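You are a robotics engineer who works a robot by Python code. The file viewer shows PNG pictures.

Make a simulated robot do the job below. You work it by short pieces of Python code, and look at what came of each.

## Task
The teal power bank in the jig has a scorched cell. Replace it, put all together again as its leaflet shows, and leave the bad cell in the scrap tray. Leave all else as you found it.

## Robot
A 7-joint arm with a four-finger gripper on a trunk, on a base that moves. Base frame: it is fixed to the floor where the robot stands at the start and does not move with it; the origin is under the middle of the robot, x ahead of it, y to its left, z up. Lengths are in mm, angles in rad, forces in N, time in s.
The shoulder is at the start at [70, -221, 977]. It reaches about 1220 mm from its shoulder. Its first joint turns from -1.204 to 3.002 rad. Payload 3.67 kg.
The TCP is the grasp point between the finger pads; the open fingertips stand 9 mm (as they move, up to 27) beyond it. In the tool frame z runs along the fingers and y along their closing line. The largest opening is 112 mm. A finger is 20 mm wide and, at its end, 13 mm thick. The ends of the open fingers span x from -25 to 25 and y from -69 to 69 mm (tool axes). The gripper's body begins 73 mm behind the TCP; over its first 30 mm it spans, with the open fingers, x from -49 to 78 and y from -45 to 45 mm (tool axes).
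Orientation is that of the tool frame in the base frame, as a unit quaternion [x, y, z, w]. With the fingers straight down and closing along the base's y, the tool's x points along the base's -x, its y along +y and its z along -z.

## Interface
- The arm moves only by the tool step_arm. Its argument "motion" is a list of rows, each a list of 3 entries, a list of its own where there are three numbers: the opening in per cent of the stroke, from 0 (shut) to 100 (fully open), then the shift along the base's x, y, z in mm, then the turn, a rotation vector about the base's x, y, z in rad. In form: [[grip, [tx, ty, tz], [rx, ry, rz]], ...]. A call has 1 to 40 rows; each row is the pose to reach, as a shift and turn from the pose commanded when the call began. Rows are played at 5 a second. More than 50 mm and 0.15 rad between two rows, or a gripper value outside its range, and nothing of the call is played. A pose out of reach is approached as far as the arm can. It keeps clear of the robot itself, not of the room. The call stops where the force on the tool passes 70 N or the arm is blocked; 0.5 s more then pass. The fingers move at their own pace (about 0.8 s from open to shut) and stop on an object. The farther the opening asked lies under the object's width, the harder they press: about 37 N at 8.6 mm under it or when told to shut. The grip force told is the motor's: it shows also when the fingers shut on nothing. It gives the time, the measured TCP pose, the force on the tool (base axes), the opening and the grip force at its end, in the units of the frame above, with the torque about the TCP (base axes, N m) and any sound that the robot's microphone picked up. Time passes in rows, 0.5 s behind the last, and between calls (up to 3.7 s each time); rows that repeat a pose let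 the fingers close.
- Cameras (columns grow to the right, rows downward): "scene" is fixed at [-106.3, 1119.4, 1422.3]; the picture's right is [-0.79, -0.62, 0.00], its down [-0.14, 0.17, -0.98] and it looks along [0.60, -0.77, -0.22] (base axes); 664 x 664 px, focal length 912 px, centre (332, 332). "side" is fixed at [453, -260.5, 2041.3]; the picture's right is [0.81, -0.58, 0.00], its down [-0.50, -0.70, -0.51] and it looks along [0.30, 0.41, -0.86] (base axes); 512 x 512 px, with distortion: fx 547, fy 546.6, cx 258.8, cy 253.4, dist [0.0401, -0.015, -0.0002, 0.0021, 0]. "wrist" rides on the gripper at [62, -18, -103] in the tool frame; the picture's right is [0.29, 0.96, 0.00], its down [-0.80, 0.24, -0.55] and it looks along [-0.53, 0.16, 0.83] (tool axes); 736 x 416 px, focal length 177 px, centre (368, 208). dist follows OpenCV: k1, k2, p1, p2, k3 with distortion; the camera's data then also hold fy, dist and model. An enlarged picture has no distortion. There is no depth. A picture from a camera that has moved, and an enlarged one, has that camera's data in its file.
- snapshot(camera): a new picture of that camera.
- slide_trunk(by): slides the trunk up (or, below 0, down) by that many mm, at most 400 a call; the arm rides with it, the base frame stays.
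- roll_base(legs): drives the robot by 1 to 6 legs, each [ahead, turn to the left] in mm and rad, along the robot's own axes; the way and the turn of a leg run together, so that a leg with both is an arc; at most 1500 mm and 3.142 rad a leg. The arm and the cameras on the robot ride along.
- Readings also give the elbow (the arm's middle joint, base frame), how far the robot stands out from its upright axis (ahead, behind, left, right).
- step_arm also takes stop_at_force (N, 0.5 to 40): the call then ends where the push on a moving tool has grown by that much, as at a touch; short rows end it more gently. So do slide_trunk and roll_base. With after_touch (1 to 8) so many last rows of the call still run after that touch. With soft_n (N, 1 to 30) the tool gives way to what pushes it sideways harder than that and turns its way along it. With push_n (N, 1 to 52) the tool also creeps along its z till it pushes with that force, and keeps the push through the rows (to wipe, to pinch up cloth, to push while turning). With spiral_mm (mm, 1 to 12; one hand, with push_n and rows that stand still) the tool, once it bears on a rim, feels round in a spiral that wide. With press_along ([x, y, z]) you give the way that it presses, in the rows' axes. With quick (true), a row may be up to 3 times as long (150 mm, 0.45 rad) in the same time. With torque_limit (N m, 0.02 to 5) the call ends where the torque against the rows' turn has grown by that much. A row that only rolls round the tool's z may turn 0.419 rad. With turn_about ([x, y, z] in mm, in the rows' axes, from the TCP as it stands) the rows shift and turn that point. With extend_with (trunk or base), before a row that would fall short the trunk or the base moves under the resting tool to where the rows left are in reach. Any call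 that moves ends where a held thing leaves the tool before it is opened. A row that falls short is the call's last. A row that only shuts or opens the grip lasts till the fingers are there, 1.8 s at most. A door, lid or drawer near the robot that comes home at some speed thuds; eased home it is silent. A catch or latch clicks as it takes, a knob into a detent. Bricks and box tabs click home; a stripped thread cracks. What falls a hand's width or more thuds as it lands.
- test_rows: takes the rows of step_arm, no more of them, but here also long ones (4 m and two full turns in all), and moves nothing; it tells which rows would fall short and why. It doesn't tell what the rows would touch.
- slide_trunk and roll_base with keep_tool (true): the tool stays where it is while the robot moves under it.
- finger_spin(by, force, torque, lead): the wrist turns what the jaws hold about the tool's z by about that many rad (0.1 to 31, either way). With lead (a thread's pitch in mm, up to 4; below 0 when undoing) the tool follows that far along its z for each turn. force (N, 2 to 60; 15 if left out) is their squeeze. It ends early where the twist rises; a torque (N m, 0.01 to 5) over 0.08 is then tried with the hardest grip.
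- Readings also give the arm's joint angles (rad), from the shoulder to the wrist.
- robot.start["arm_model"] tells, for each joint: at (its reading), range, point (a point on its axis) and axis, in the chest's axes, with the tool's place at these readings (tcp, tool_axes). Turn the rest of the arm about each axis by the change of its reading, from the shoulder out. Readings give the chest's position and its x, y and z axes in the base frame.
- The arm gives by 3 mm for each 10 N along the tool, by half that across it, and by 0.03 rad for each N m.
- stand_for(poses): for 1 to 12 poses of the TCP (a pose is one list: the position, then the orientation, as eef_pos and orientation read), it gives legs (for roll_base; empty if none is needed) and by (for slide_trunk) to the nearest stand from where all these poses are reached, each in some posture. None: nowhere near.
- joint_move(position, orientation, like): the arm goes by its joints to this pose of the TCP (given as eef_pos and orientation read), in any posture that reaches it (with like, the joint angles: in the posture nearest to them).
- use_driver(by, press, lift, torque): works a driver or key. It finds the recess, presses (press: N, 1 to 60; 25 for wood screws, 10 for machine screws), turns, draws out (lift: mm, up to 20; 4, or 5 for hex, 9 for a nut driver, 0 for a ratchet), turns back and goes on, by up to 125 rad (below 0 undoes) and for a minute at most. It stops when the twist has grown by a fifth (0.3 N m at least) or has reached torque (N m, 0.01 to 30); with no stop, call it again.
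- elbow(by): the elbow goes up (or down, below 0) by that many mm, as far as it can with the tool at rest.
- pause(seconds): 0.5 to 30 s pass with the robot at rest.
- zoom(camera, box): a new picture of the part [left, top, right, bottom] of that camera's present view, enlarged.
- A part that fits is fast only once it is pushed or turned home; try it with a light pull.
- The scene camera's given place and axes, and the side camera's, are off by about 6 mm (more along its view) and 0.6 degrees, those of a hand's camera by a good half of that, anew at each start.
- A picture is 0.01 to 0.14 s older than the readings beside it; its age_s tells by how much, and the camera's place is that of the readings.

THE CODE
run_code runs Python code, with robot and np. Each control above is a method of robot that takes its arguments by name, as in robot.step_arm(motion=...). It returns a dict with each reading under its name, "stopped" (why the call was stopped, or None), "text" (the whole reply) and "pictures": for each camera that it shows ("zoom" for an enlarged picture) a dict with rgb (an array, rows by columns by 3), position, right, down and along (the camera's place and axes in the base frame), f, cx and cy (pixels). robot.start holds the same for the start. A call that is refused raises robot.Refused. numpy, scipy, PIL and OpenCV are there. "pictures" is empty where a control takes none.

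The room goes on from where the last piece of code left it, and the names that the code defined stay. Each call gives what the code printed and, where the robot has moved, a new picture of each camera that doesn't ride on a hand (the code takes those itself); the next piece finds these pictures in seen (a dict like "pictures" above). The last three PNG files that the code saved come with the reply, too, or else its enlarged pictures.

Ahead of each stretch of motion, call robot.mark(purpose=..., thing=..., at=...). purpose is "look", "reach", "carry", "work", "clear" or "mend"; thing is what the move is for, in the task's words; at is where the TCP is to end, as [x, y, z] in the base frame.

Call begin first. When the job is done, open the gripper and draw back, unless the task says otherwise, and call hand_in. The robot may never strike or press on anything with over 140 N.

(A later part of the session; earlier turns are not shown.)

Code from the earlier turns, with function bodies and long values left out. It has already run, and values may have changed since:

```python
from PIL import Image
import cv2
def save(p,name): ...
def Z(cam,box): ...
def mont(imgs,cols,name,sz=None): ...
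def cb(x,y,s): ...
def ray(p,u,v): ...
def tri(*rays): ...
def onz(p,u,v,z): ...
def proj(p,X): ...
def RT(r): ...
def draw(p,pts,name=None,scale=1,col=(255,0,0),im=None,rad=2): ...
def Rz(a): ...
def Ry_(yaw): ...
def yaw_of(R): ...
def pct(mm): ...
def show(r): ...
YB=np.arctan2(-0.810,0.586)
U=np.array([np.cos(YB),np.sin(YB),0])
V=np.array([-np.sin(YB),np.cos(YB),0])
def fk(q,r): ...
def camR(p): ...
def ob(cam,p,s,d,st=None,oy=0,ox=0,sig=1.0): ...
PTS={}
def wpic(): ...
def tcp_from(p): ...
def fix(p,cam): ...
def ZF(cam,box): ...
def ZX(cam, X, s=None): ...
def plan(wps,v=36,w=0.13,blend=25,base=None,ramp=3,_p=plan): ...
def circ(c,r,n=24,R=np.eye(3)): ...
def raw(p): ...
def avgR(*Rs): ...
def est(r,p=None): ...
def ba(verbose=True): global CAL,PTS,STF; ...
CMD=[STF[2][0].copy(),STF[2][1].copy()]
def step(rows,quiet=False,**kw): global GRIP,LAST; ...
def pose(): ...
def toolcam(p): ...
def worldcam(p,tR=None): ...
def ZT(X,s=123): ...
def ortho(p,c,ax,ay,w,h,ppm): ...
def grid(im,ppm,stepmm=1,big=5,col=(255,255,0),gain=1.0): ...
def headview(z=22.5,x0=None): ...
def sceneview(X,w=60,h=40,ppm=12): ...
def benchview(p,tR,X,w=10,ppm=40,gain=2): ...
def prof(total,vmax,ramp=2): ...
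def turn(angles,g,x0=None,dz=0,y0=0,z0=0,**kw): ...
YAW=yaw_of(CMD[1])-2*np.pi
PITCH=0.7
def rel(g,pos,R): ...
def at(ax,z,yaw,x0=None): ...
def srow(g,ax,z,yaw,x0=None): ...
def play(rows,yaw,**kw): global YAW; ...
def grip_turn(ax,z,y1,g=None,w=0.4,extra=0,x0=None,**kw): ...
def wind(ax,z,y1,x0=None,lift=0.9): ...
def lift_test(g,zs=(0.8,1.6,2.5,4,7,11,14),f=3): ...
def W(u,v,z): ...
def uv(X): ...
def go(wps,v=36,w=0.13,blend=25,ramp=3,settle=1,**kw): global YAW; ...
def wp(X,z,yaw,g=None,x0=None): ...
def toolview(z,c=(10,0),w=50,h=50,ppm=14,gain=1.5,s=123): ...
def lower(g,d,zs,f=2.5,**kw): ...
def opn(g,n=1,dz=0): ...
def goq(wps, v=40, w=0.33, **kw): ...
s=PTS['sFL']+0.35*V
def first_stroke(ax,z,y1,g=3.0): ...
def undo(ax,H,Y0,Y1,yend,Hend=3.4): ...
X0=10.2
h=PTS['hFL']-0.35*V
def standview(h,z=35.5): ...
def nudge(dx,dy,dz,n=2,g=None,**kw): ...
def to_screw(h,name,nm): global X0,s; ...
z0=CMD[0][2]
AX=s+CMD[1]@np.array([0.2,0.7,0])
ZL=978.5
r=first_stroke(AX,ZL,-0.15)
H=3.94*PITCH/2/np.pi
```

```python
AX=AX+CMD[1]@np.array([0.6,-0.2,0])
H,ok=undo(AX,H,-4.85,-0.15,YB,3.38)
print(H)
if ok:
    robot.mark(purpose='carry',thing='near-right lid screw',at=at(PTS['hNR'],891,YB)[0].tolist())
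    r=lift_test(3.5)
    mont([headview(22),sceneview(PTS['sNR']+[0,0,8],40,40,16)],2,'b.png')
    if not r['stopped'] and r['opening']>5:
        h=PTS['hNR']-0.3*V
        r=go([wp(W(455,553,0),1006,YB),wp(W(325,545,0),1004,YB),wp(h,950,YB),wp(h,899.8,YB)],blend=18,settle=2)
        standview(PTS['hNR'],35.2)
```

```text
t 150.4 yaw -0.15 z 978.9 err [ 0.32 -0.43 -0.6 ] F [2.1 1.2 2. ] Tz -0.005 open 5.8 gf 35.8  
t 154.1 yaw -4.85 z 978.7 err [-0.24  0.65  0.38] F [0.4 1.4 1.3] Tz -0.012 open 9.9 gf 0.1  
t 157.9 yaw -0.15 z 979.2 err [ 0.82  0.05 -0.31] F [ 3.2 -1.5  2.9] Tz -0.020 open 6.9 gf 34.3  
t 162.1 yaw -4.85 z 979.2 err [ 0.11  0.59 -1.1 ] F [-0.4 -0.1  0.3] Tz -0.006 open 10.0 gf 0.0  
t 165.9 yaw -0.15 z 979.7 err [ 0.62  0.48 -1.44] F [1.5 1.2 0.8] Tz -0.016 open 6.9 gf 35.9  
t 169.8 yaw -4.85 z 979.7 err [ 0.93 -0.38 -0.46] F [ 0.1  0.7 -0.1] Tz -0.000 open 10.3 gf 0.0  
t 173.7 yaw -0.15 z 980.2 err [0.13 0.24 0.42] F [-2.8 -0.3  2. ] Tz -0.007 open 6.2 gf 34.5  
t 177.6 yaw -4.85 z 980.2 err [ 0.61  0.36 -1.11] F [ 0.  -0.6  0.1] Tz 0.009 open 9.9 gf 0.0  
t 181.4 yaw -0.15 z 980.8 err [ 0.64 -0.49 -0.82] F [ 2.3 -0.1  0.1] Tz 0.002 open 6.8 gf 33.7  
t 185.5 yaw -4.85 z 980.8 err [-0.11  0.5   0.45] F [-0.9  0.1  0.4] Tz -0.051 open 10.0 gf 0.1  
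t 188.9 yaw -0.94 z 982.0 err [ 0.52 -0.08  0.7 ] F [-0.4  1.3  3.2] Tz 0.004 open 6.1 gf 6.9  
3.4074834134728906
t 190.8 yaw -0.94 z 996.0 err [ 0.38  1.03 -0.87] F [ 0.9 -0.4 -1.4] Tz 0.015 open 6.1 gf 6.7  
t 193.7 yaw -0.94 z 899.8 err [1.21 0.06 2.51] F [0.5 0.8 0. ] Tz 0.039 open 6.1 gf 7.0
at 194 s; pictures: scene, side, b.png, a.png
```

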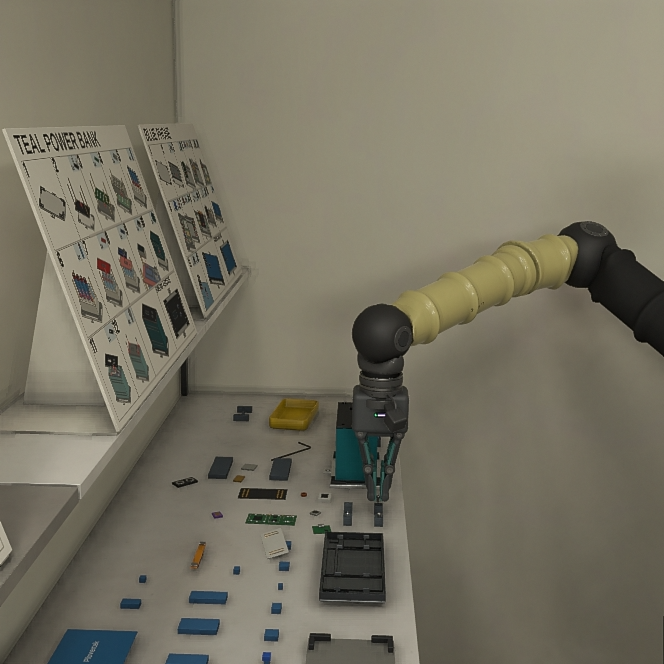

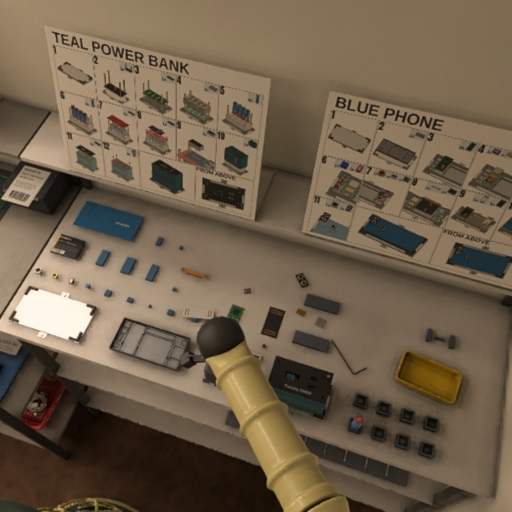

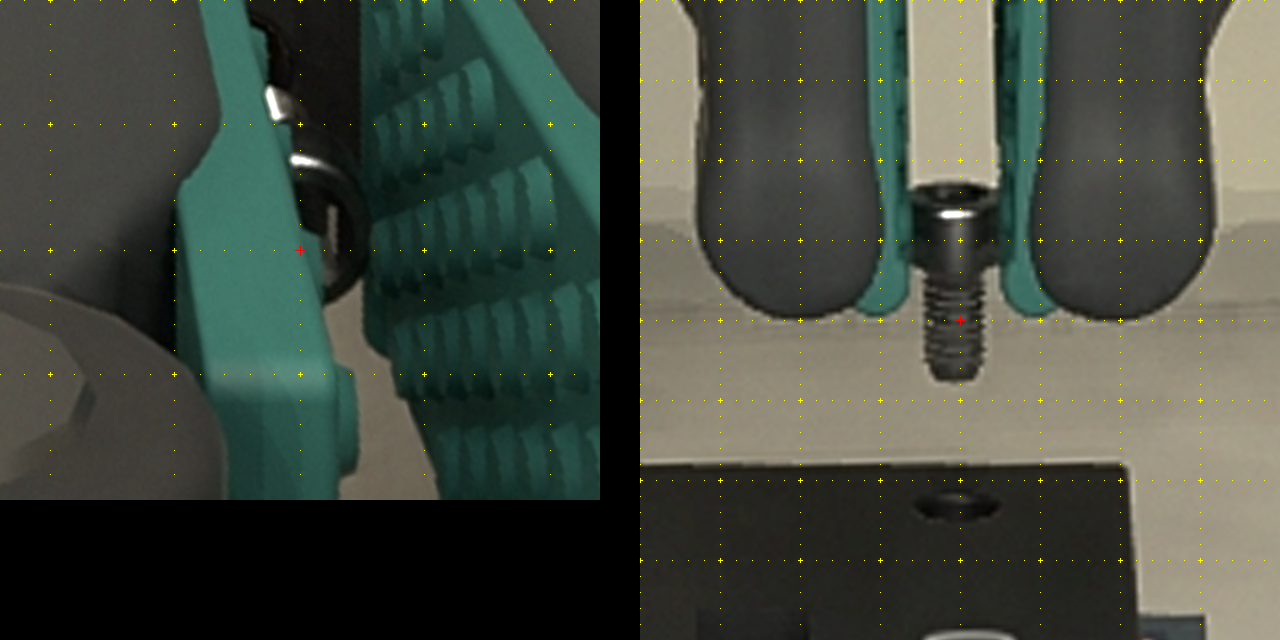

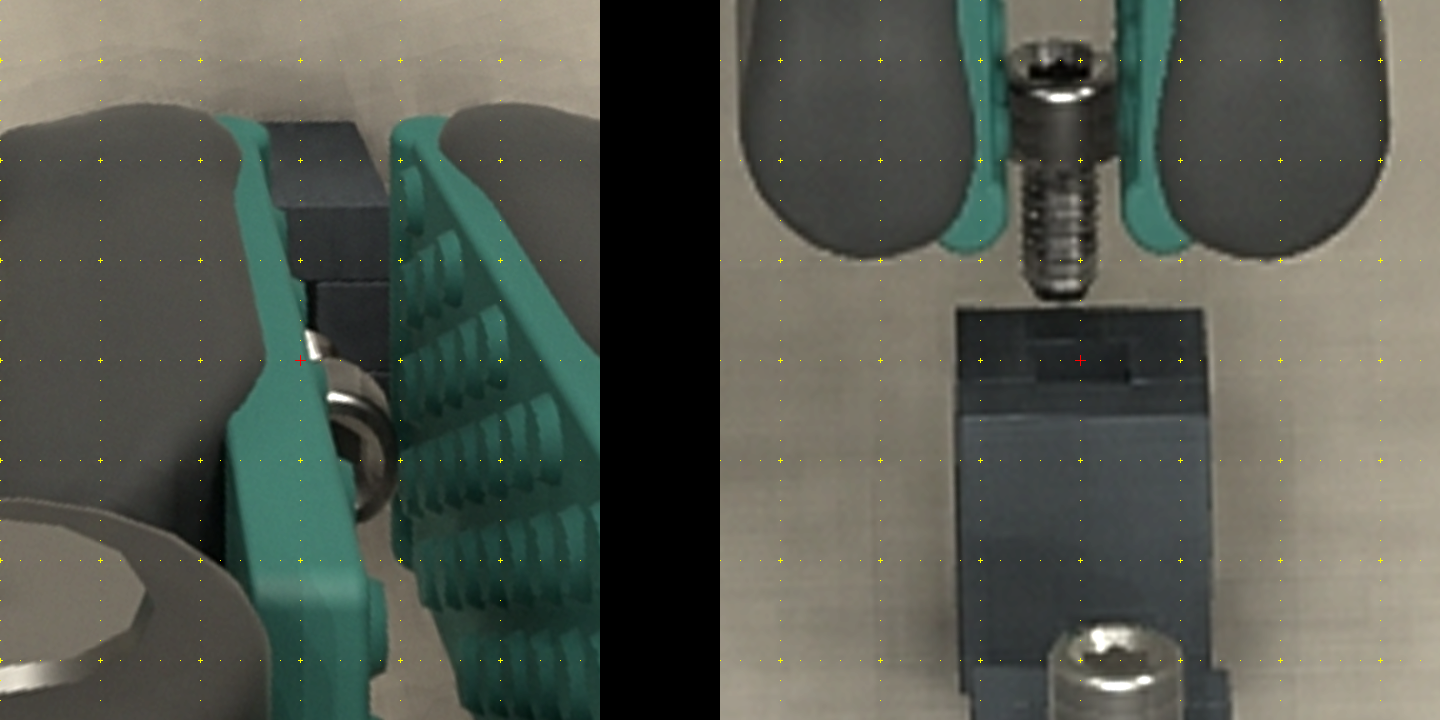

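```python
nudge(0.3,-1.15,-2.6)
standview(PTS['hNR'],34.4)
```

```text
t 194.1 yaw -0.94 z 897.2 err [1.74 0.68 0.75] F [ 0.7  0.5 -0.3] Tz -0.011 open 6.1 gf 7.6
at 194 s; pictures: scene, side, a.png
```

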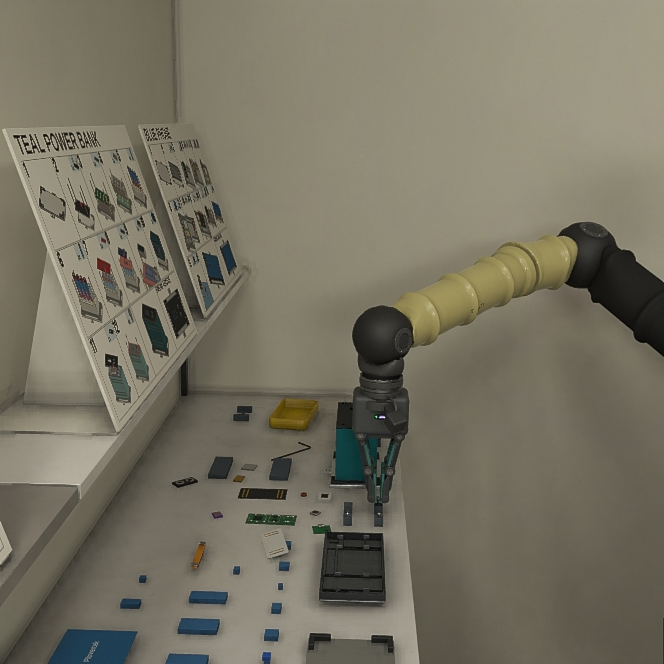

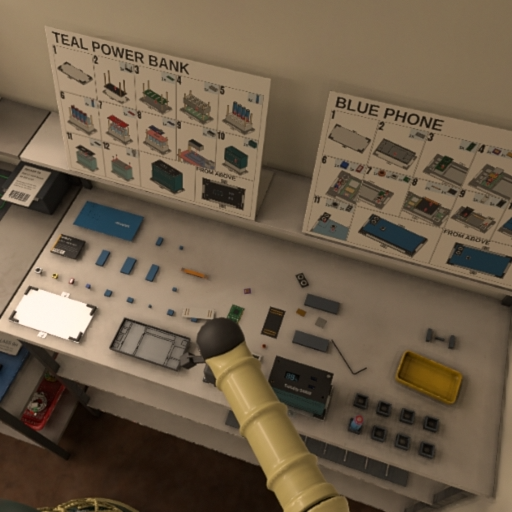

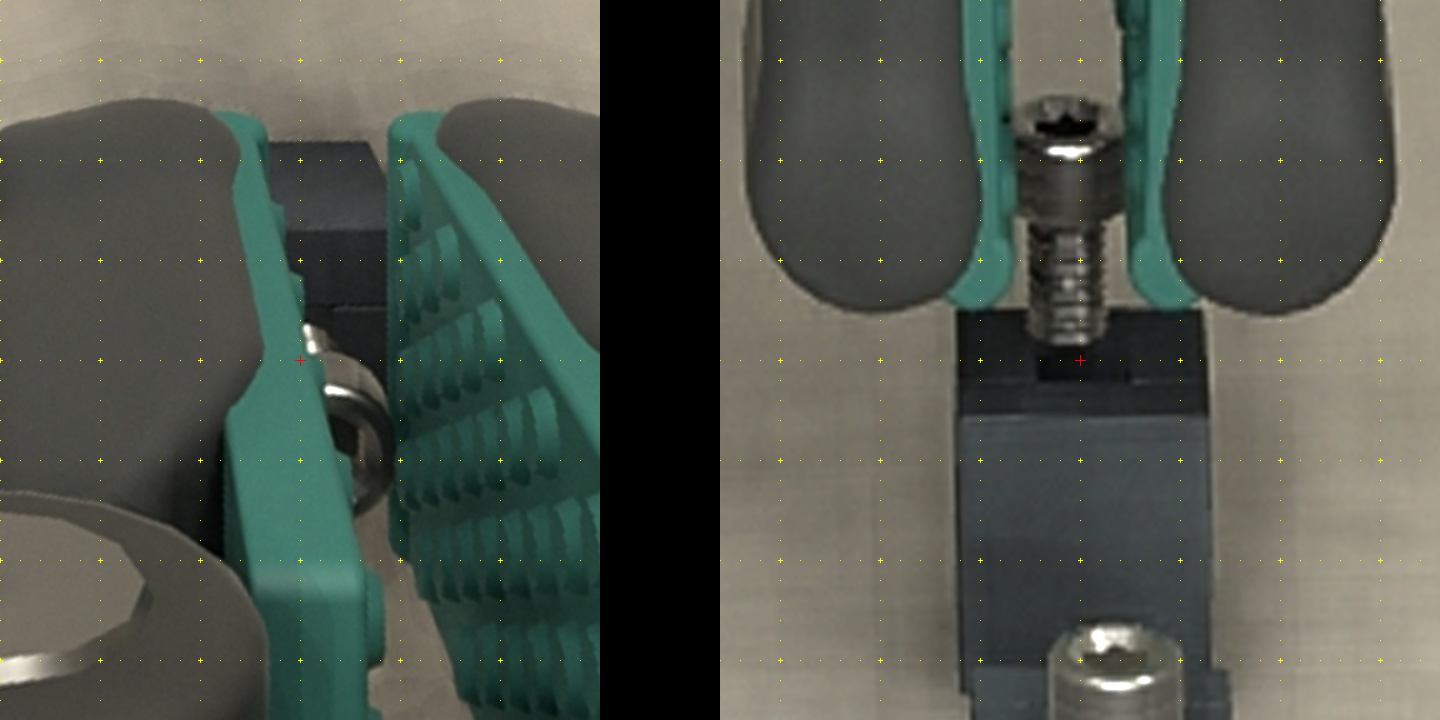

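```python
z0=CMD[0][2]
r=lower(3.5,CMD[1]@np.array([-0.1,-0.75,0]),(0.1,0.8,1.8,3.0,4.5,6.0,7.2,7.9),f=4)
standview(PTS['hNR'],27)
if z0-CMD[0][2]>6.5: to_screw(h,'sFR','far-right lid screw')
```

```text
t 195.9 yaw -0.94 z 889.3 err [0.52 0.8  1.86] F [-0.4  0.   3.6] Tz -0.023 open 6.1 gf 6.6  
t 196.5 yaw -0.94 z 889.8 err [0.06 0.86 1.05] F [-1.1 -0.2  2.6] Tz -0.000 open 14.0 gf 0.0  
t 199.7 yaw -4.09 z 980.0 err [-0.38  0.38  1.25] F [-0.5 -0.3  0. ] Tz 0.036 open 14.0 gf 0.2
at 200 s; pictures: scene, side, a.png, b.png
```

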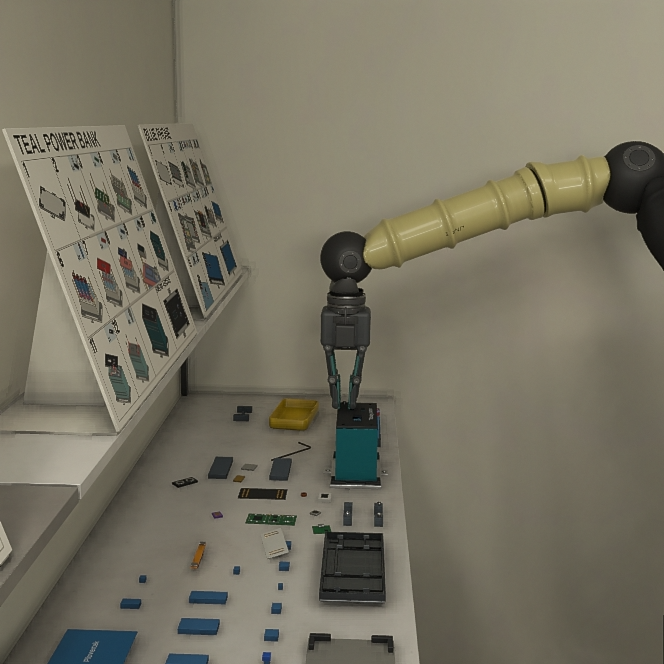

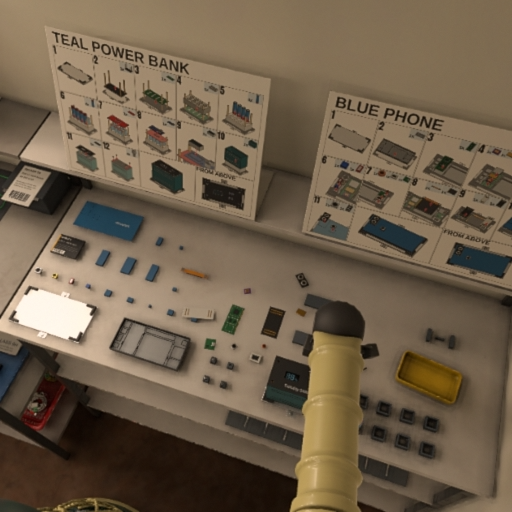

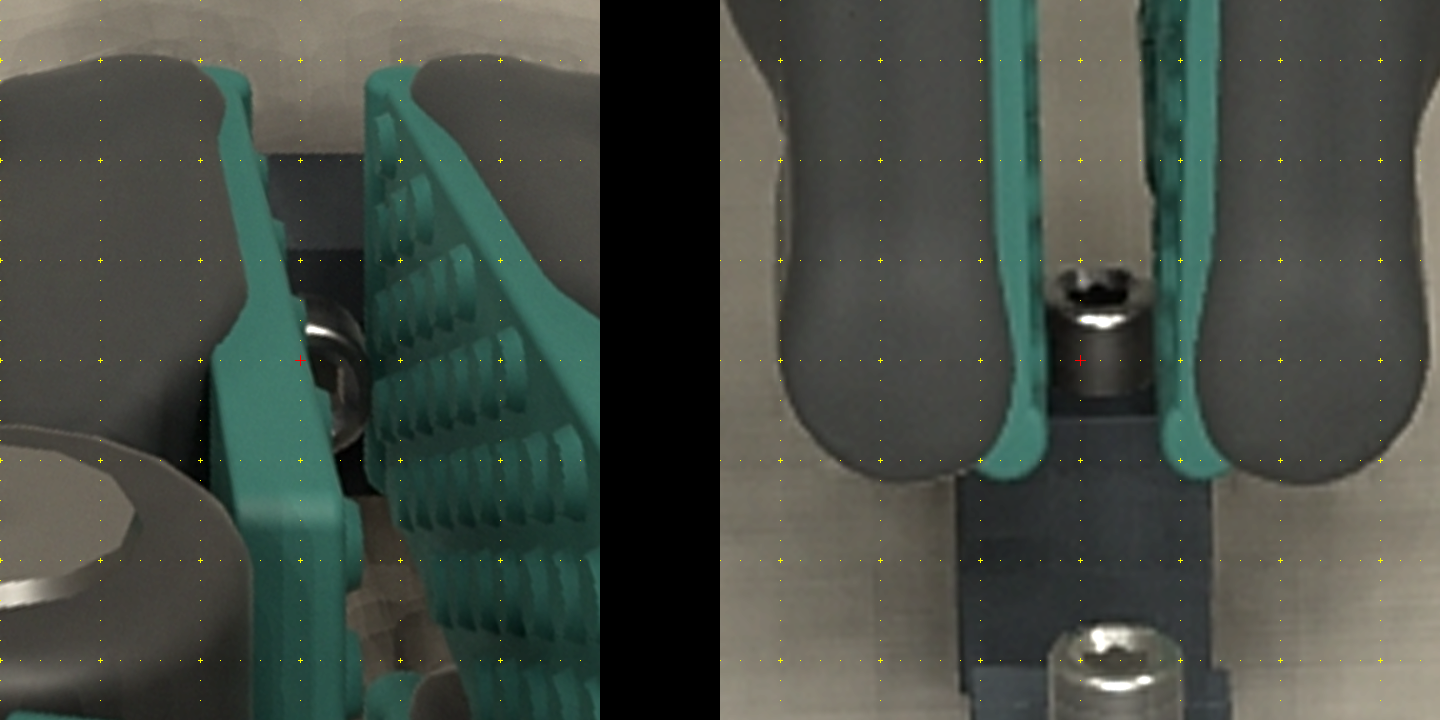

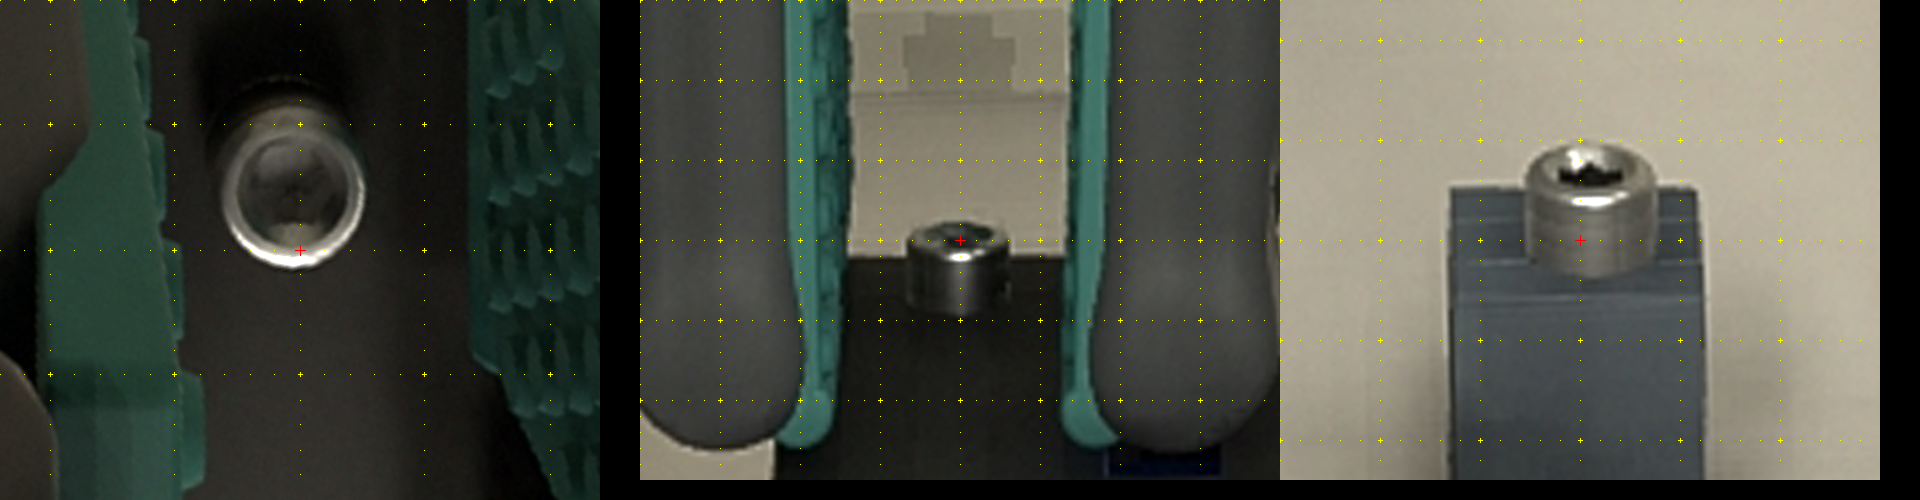

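```python
AX=s+CMD[1]@np.array([1.2,-0.3,0]);ZL=977.6
robot.mark(purpose='work',thing='far-right lid screw',at=at(AX,ZL,YAW)[0].tolist())
play([srow(12,AX,978.6,YAW),srow(11,AX,ZL+0.2,YAW)],YAW)
mont([headview(22.5),sceneview(PTS['sFR'],40,30,16)],3,'b.png')
r=first_stroke(AX,ZL,0.65)
H=4.74*PITCH/2/np.pi
if r['opening']>5:
    ZL=978.2
    wind(AX,ZL,-4.09)
mont([headview(22),sceneview(PTS['sFR'],40,30,16)],3,'a.png')
```

```text
t 200.4 yaw -4.09 z 977.8 err [0.25 0.01 0.82] F [-0.6 -0.2  0. ] Tz -0.034 open 11.1 gf 0.1  
t 201.4 yaw -4.09 z 977.6 err [-0.61  0.75  1.21] F [0.6 0.  0.3] Tz -0.005 open 6.8 gf 14.2  
t 205.2 yaw 0.65 z 978.1 err [0.04 0.54 1.46] F [-3.1  0.   4.4] Tz -0.011 open 5.7 gf 13.1  
t 209.2 yaw -4.09 z 978.2 err [ 0.61 -0.23  0.99] F [ 0.2 -0.6  4.5] Tz -0.018 open 9.6 gf 0.1
at 209 s; pictures: scene, side, b.png, a.png
```

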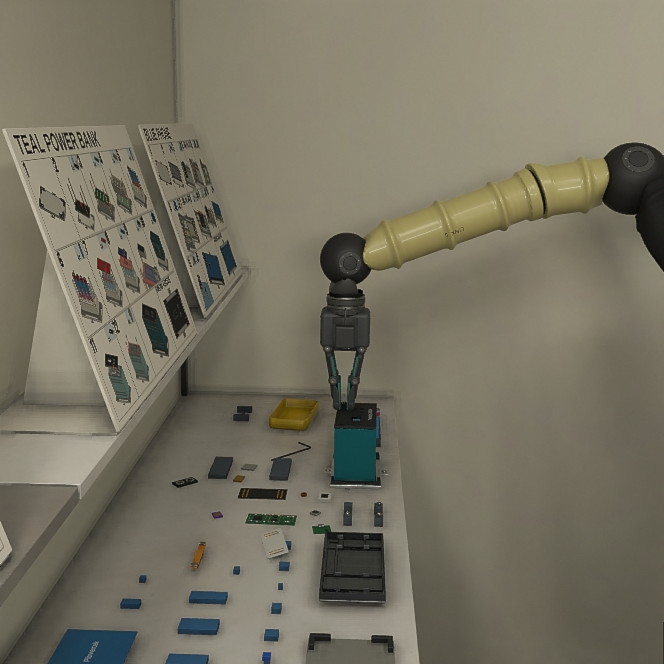

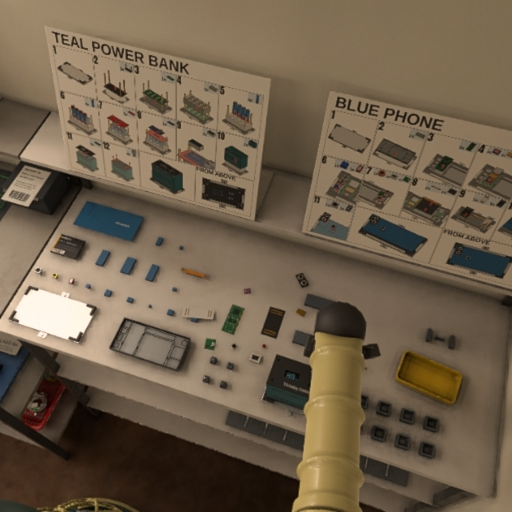

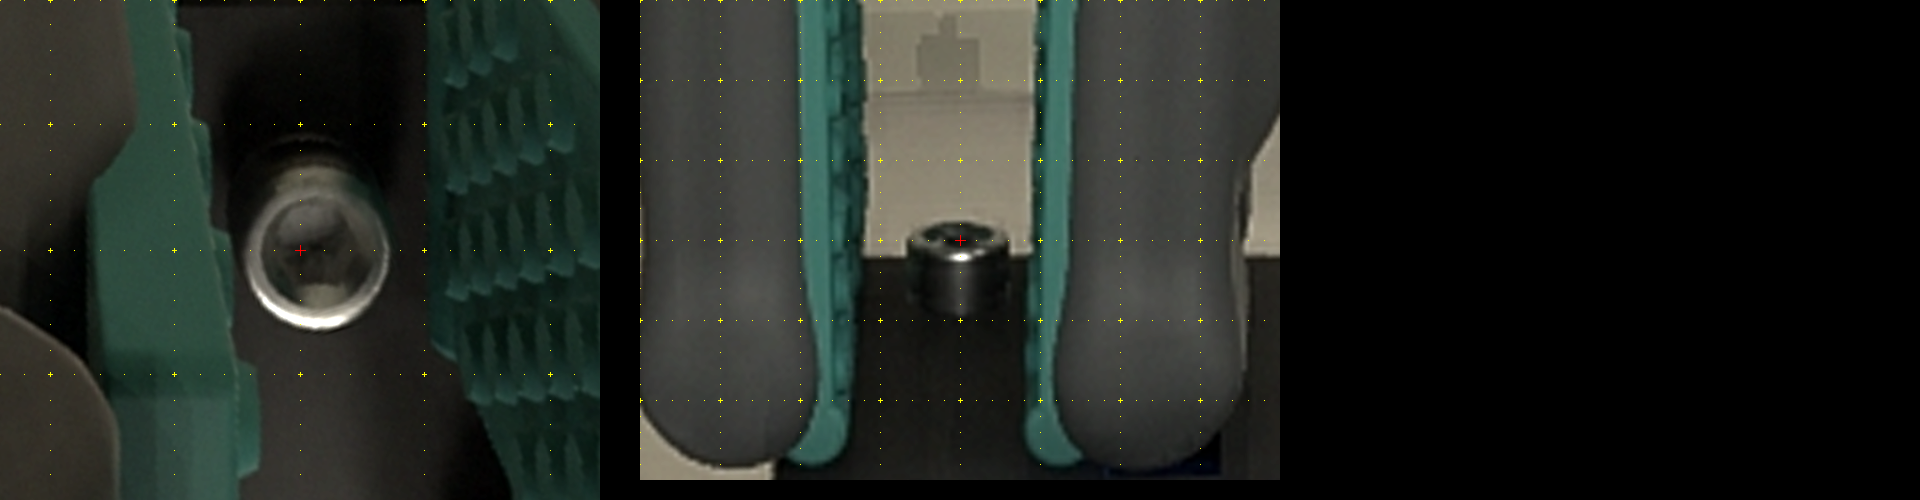

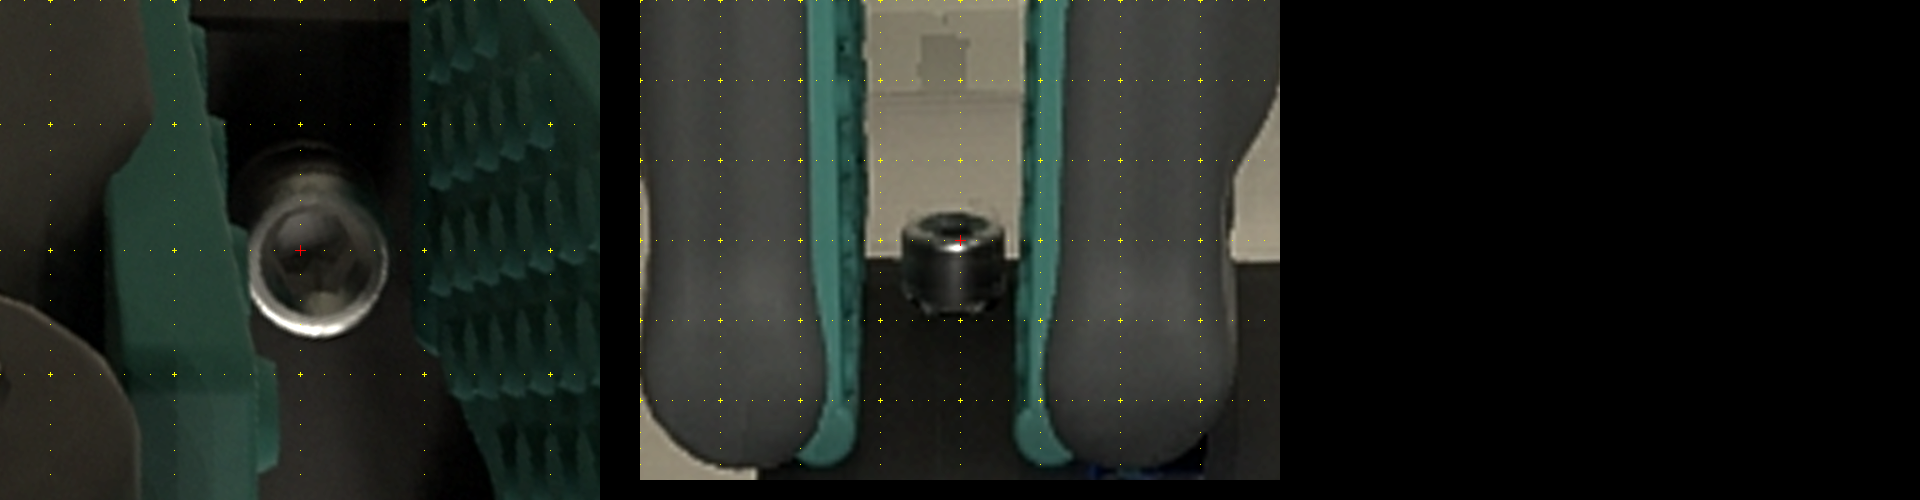

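```python
mont([ZF('scene',cb(356,445,111)),ZF('side',cb(298,385,90))],2,'a.png')
```

```text
at 209 s; pictures: a.png
```

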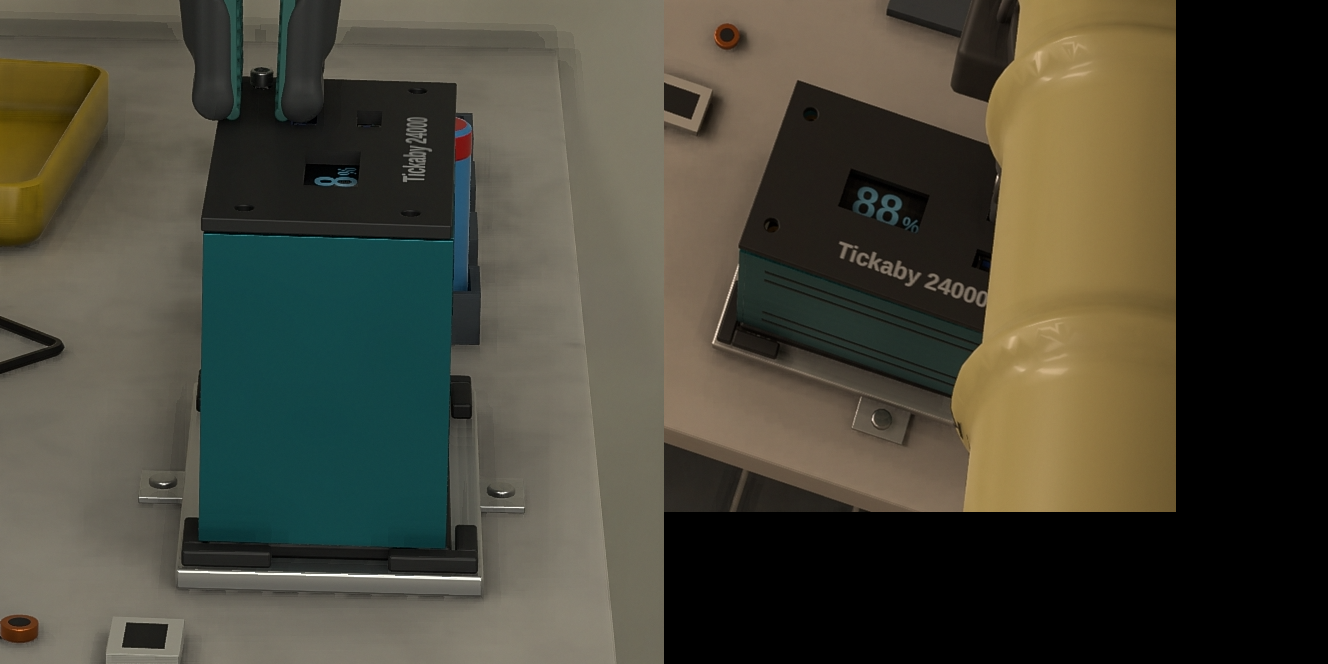

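```python
AX=AX+CMD[1]@np.array([-0.3,0.5,0]);ZL=979.3
H,ok=undo(AX,H,-5.05,0.65,YB,3.38)
print(H)
if ok:
    robot.mark(purpose='carry',thing='far-right lid screw',at=at(PTS['hFR'],891,YB)[0].tolist())
    r=lift_test(3.5)
    mont([headview(22),sceneview(PTS['sFR']+[0,0,8],40,40,16)],2,'b.png')
    if not r['stopped'] and r['opening']>5:
        h=PTS['hFR']-0.3*V
        r=go([wp(W(455,597,0),1006,YB),wp(W(325,590,0),1004,YB),wp(h,950,YB),wp(h,899.8,YB)],blend=18,settle=2)
        standview(PTS['hFR'],35.2)
```

```text
t 212.7 yaw 0.65 z 979.8 err [-0.05  0.16 -0.3 ] F [0.8 3.2 0.7] Tz 0.031 open 6.3 gf 8.5  
t 217.0 yaw -5.05 z 979.7 err [ 0.19  0.18 -0.52] F [-0.8  0.8  0.6] Tz 0.010 open 9.8 gf 0.0  
t 221.5 yaw 0.65 z 980.3 err [ 1.01 -0.1  -1.22] F [ 1.  -0.7  1.2] Tz -0.012 open 6.4 gf 34.0  
t 225.7 yaw -5.05 z 980.3 err [ 1.48 -1.5  -1.34] F [0.3 0.6 0.3] Tz -0.021 open 10.0 gf 0.0  
t 230.3 yaw 0.65 z 980.9 err [ 1.32 -0.12 -2.24] F [ 1.8 -0.5  1.5] Tz 0.005 open 6.2 gf 34.8  
t 234.4 yaw -5.05 z 980.9 err [ 0.46  0.28 -0.01] F [-0.3  0.1  0. ] Tz 0.043 open 10.3 gf 0.1  
t 238.9 yaw 0.65 z 981.6 err [ 0.45  0.52 -0.24] F [ 0.8 -0.9  1.9] Tz 0.008 open 5.6 gf 35.4  
t 243.3 yaw -5.05 z 981.6 err [-0.26  0.28 -1.27] F [ 0.  -0.5  0.3] Tz -0.002 open 10.1 gf 0.1  
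t 246.9 yaw -0.94 z 982.8 err [ 0.29 -0.55 -0.29] F [ 0.6 -1.6 -0.4] Tz -0.055 open 6.9 gf 34.9  
3.4186242594893237
t 248.6 yaw -0.94 z 996.8 err [ 0.13  1.15 -0.74] F [ 0.4 -0.6 -0.8] Tz -0.010 open 6.9 gf 34.8  
t 251.7 yaw -0.94 z 899.8 err [ 1.58  0.81 -1.89] F [ 0.1  0.7 -0.2] Tz 0.025 open 6.9 gf 34.1
at 252 s; pictures: scene, side, b.png, a.png
```

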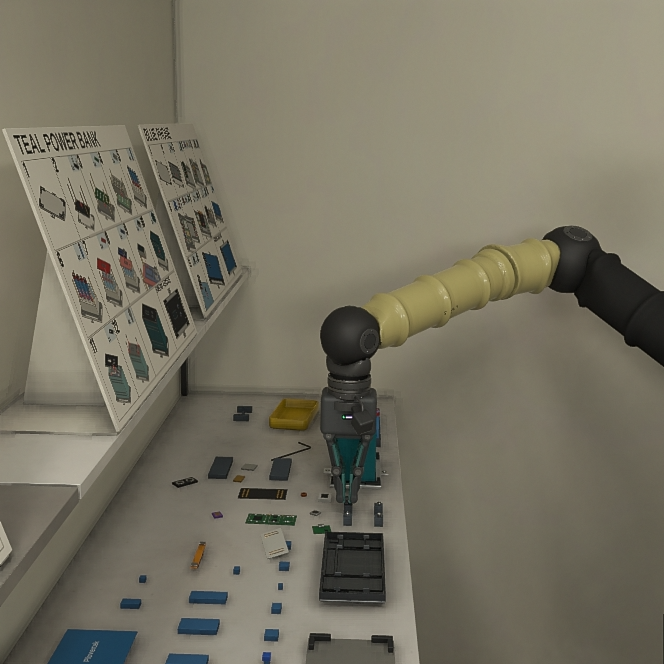

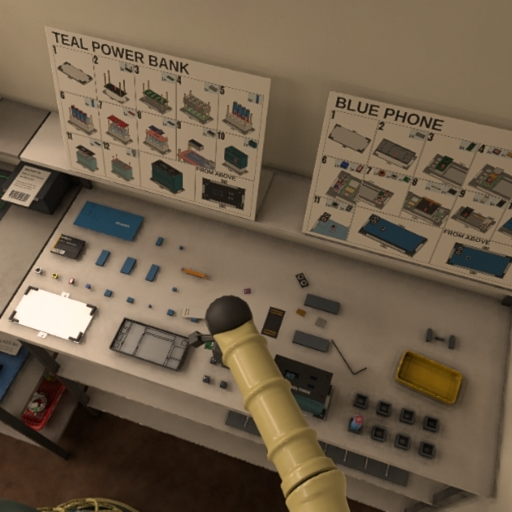

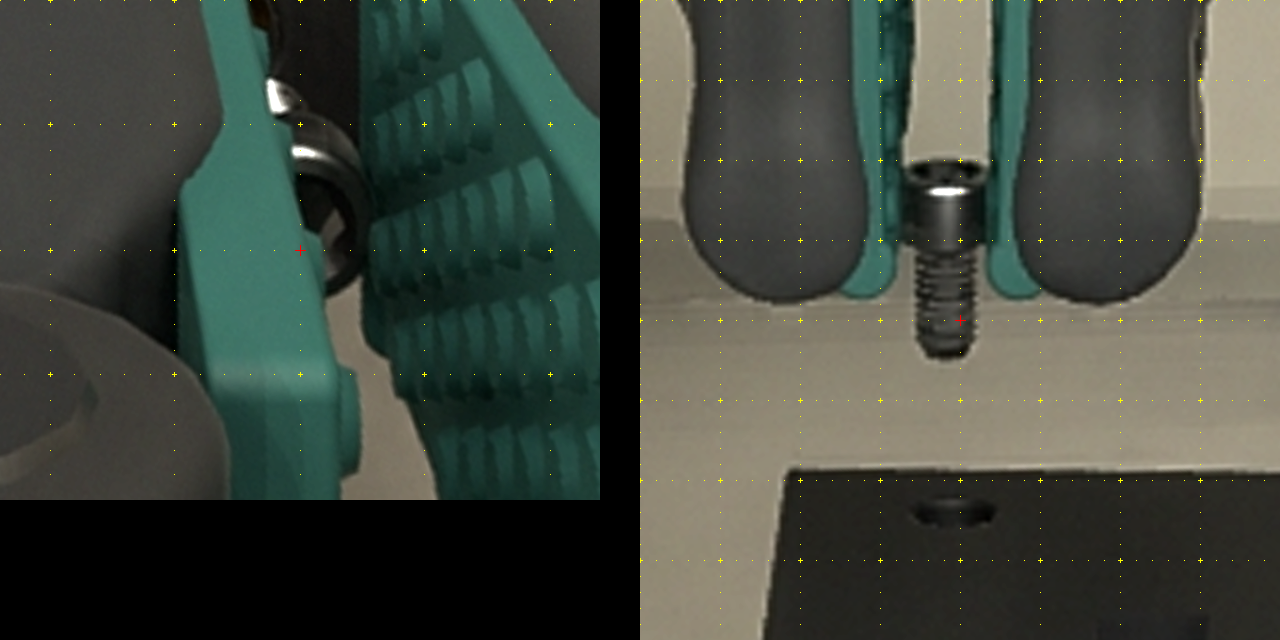

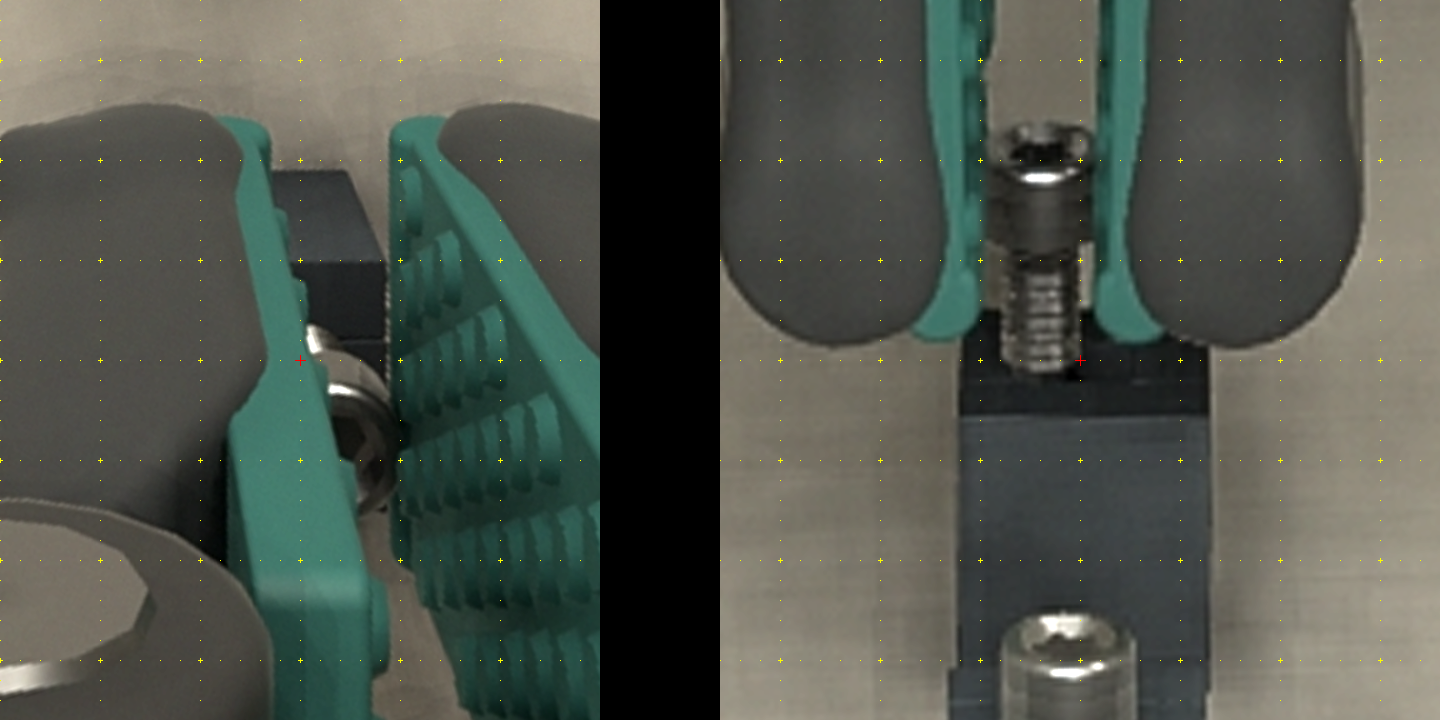

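```python
nudge(-1.4,-2.1,0.5)
standview(PTS['hFR'],34.2)
```

```text
t 252.4 yaw -0.94 z 900.3 err [ 0.76  1.2  -1.94] F [0.3 0.5 0.2] Tz 0.005 open 6.9 gf 34.6
at 252 s; pictures: scene, side, a.png
```

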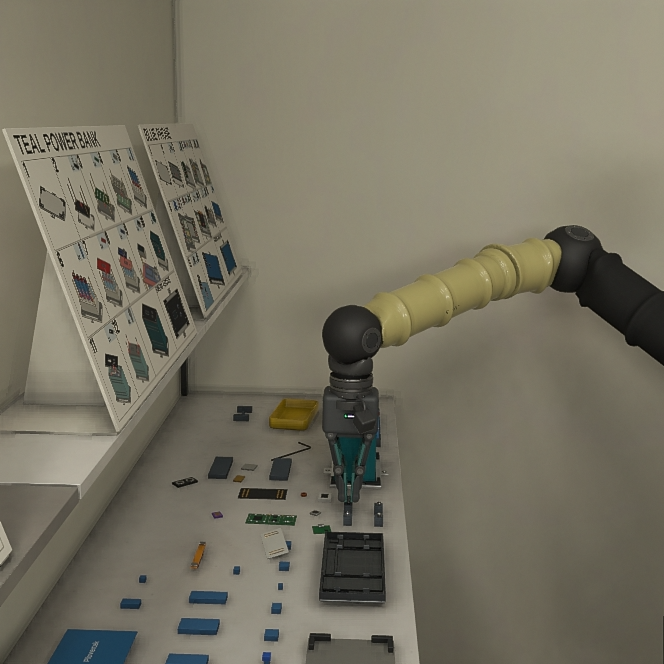

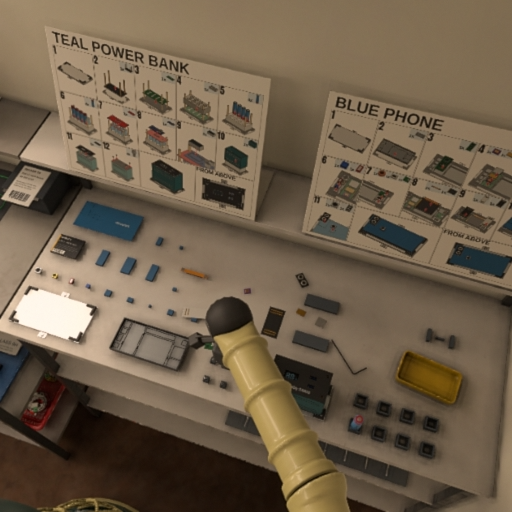

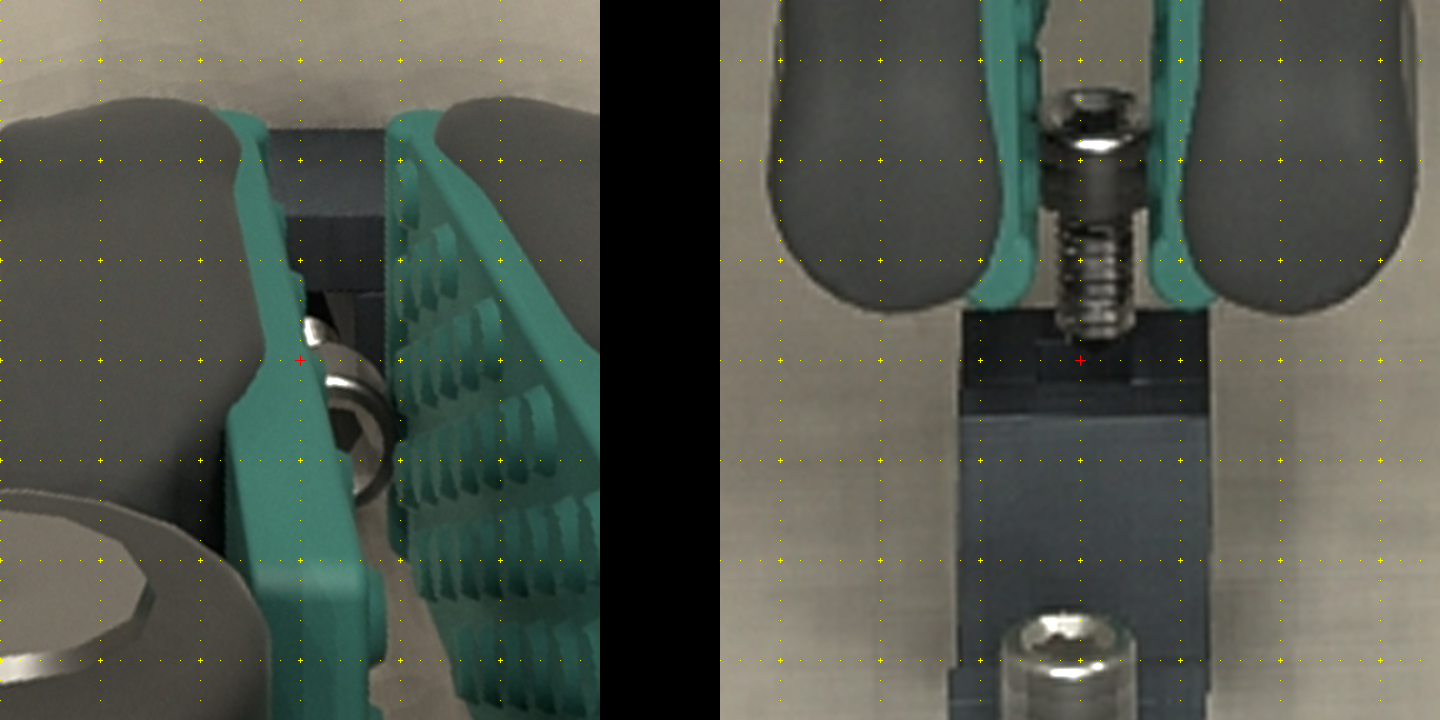

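```python
z0=CMD[0][2]
r=lower(3.5,CMD[1]@np.array([0,0.35,0]),(0.3,1.2,2.4,3.8,5.4,6.8,7.8,8.4),f=4)
standview(PTS['hFR'],27)
def tablemap(u0,v0,w,h,z=852,ppm=3,cam='side'):
    c=W(u0,v0,z);p0=fix(robot.snapshot(camera=cam)['pictures'][cam],cam)
    q=np.array([proj(p0,c+a*w/2*U+b*h/2*V) for a in(-1,1) for b in(-1,1)]);lo=q.min(0)-3;hi=q.max(0)+3;m=(lo+hi)/2;s=min((hi-lo).max(),511)
    m=np.clip(m,s/2,512-s/2);p=ZF(cam,cb(m[0],m[1],s))
    im=np.clip(ortho(p,c,U,-V,w,h,ppm)*1.5,0,255).astype(np.uint8)
    st=50 if w>200 else 10
    for u in range(int(np.ceil((u0-w/2)/st))*st,int(u0+w/2)+1,st):
        for v in range(int(np.ceil((v0-h/2)/st))*st,int(v0+h/2)+1,st):
            x=int((u-u0+w/2)*ppm);y=int((v0+h/2-v)*ppm);cv2.drawMarker(im,(x,y),(255,255,0),cv2.MARKER_CROSS,5,1)
            if v==int(np.ceil((v0-h/2)/st))*st: cv2.putText(im,str(u),(x-12,int(h*ppm)-3),0,0.35,(255,255,255),1)
            if u==int(np.ceil((u0-w/2)/st))*st: cv2.putText(im,str(v),(0,y-3),0,0.35,(255,255,255),1)
    return im
Image.fromarray(tablemap(570,700,500,420)).save('b.png')
```

```text
t 254.2 yaw -0.94 z 891.9 err [ 0.35  1.   -0.5 ] F [-0.8 -0.3 -0.5] Tz -0.018 open 6.9 gf 34.3
at 254 s; pictures: scene, side, a.png, b.png
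```

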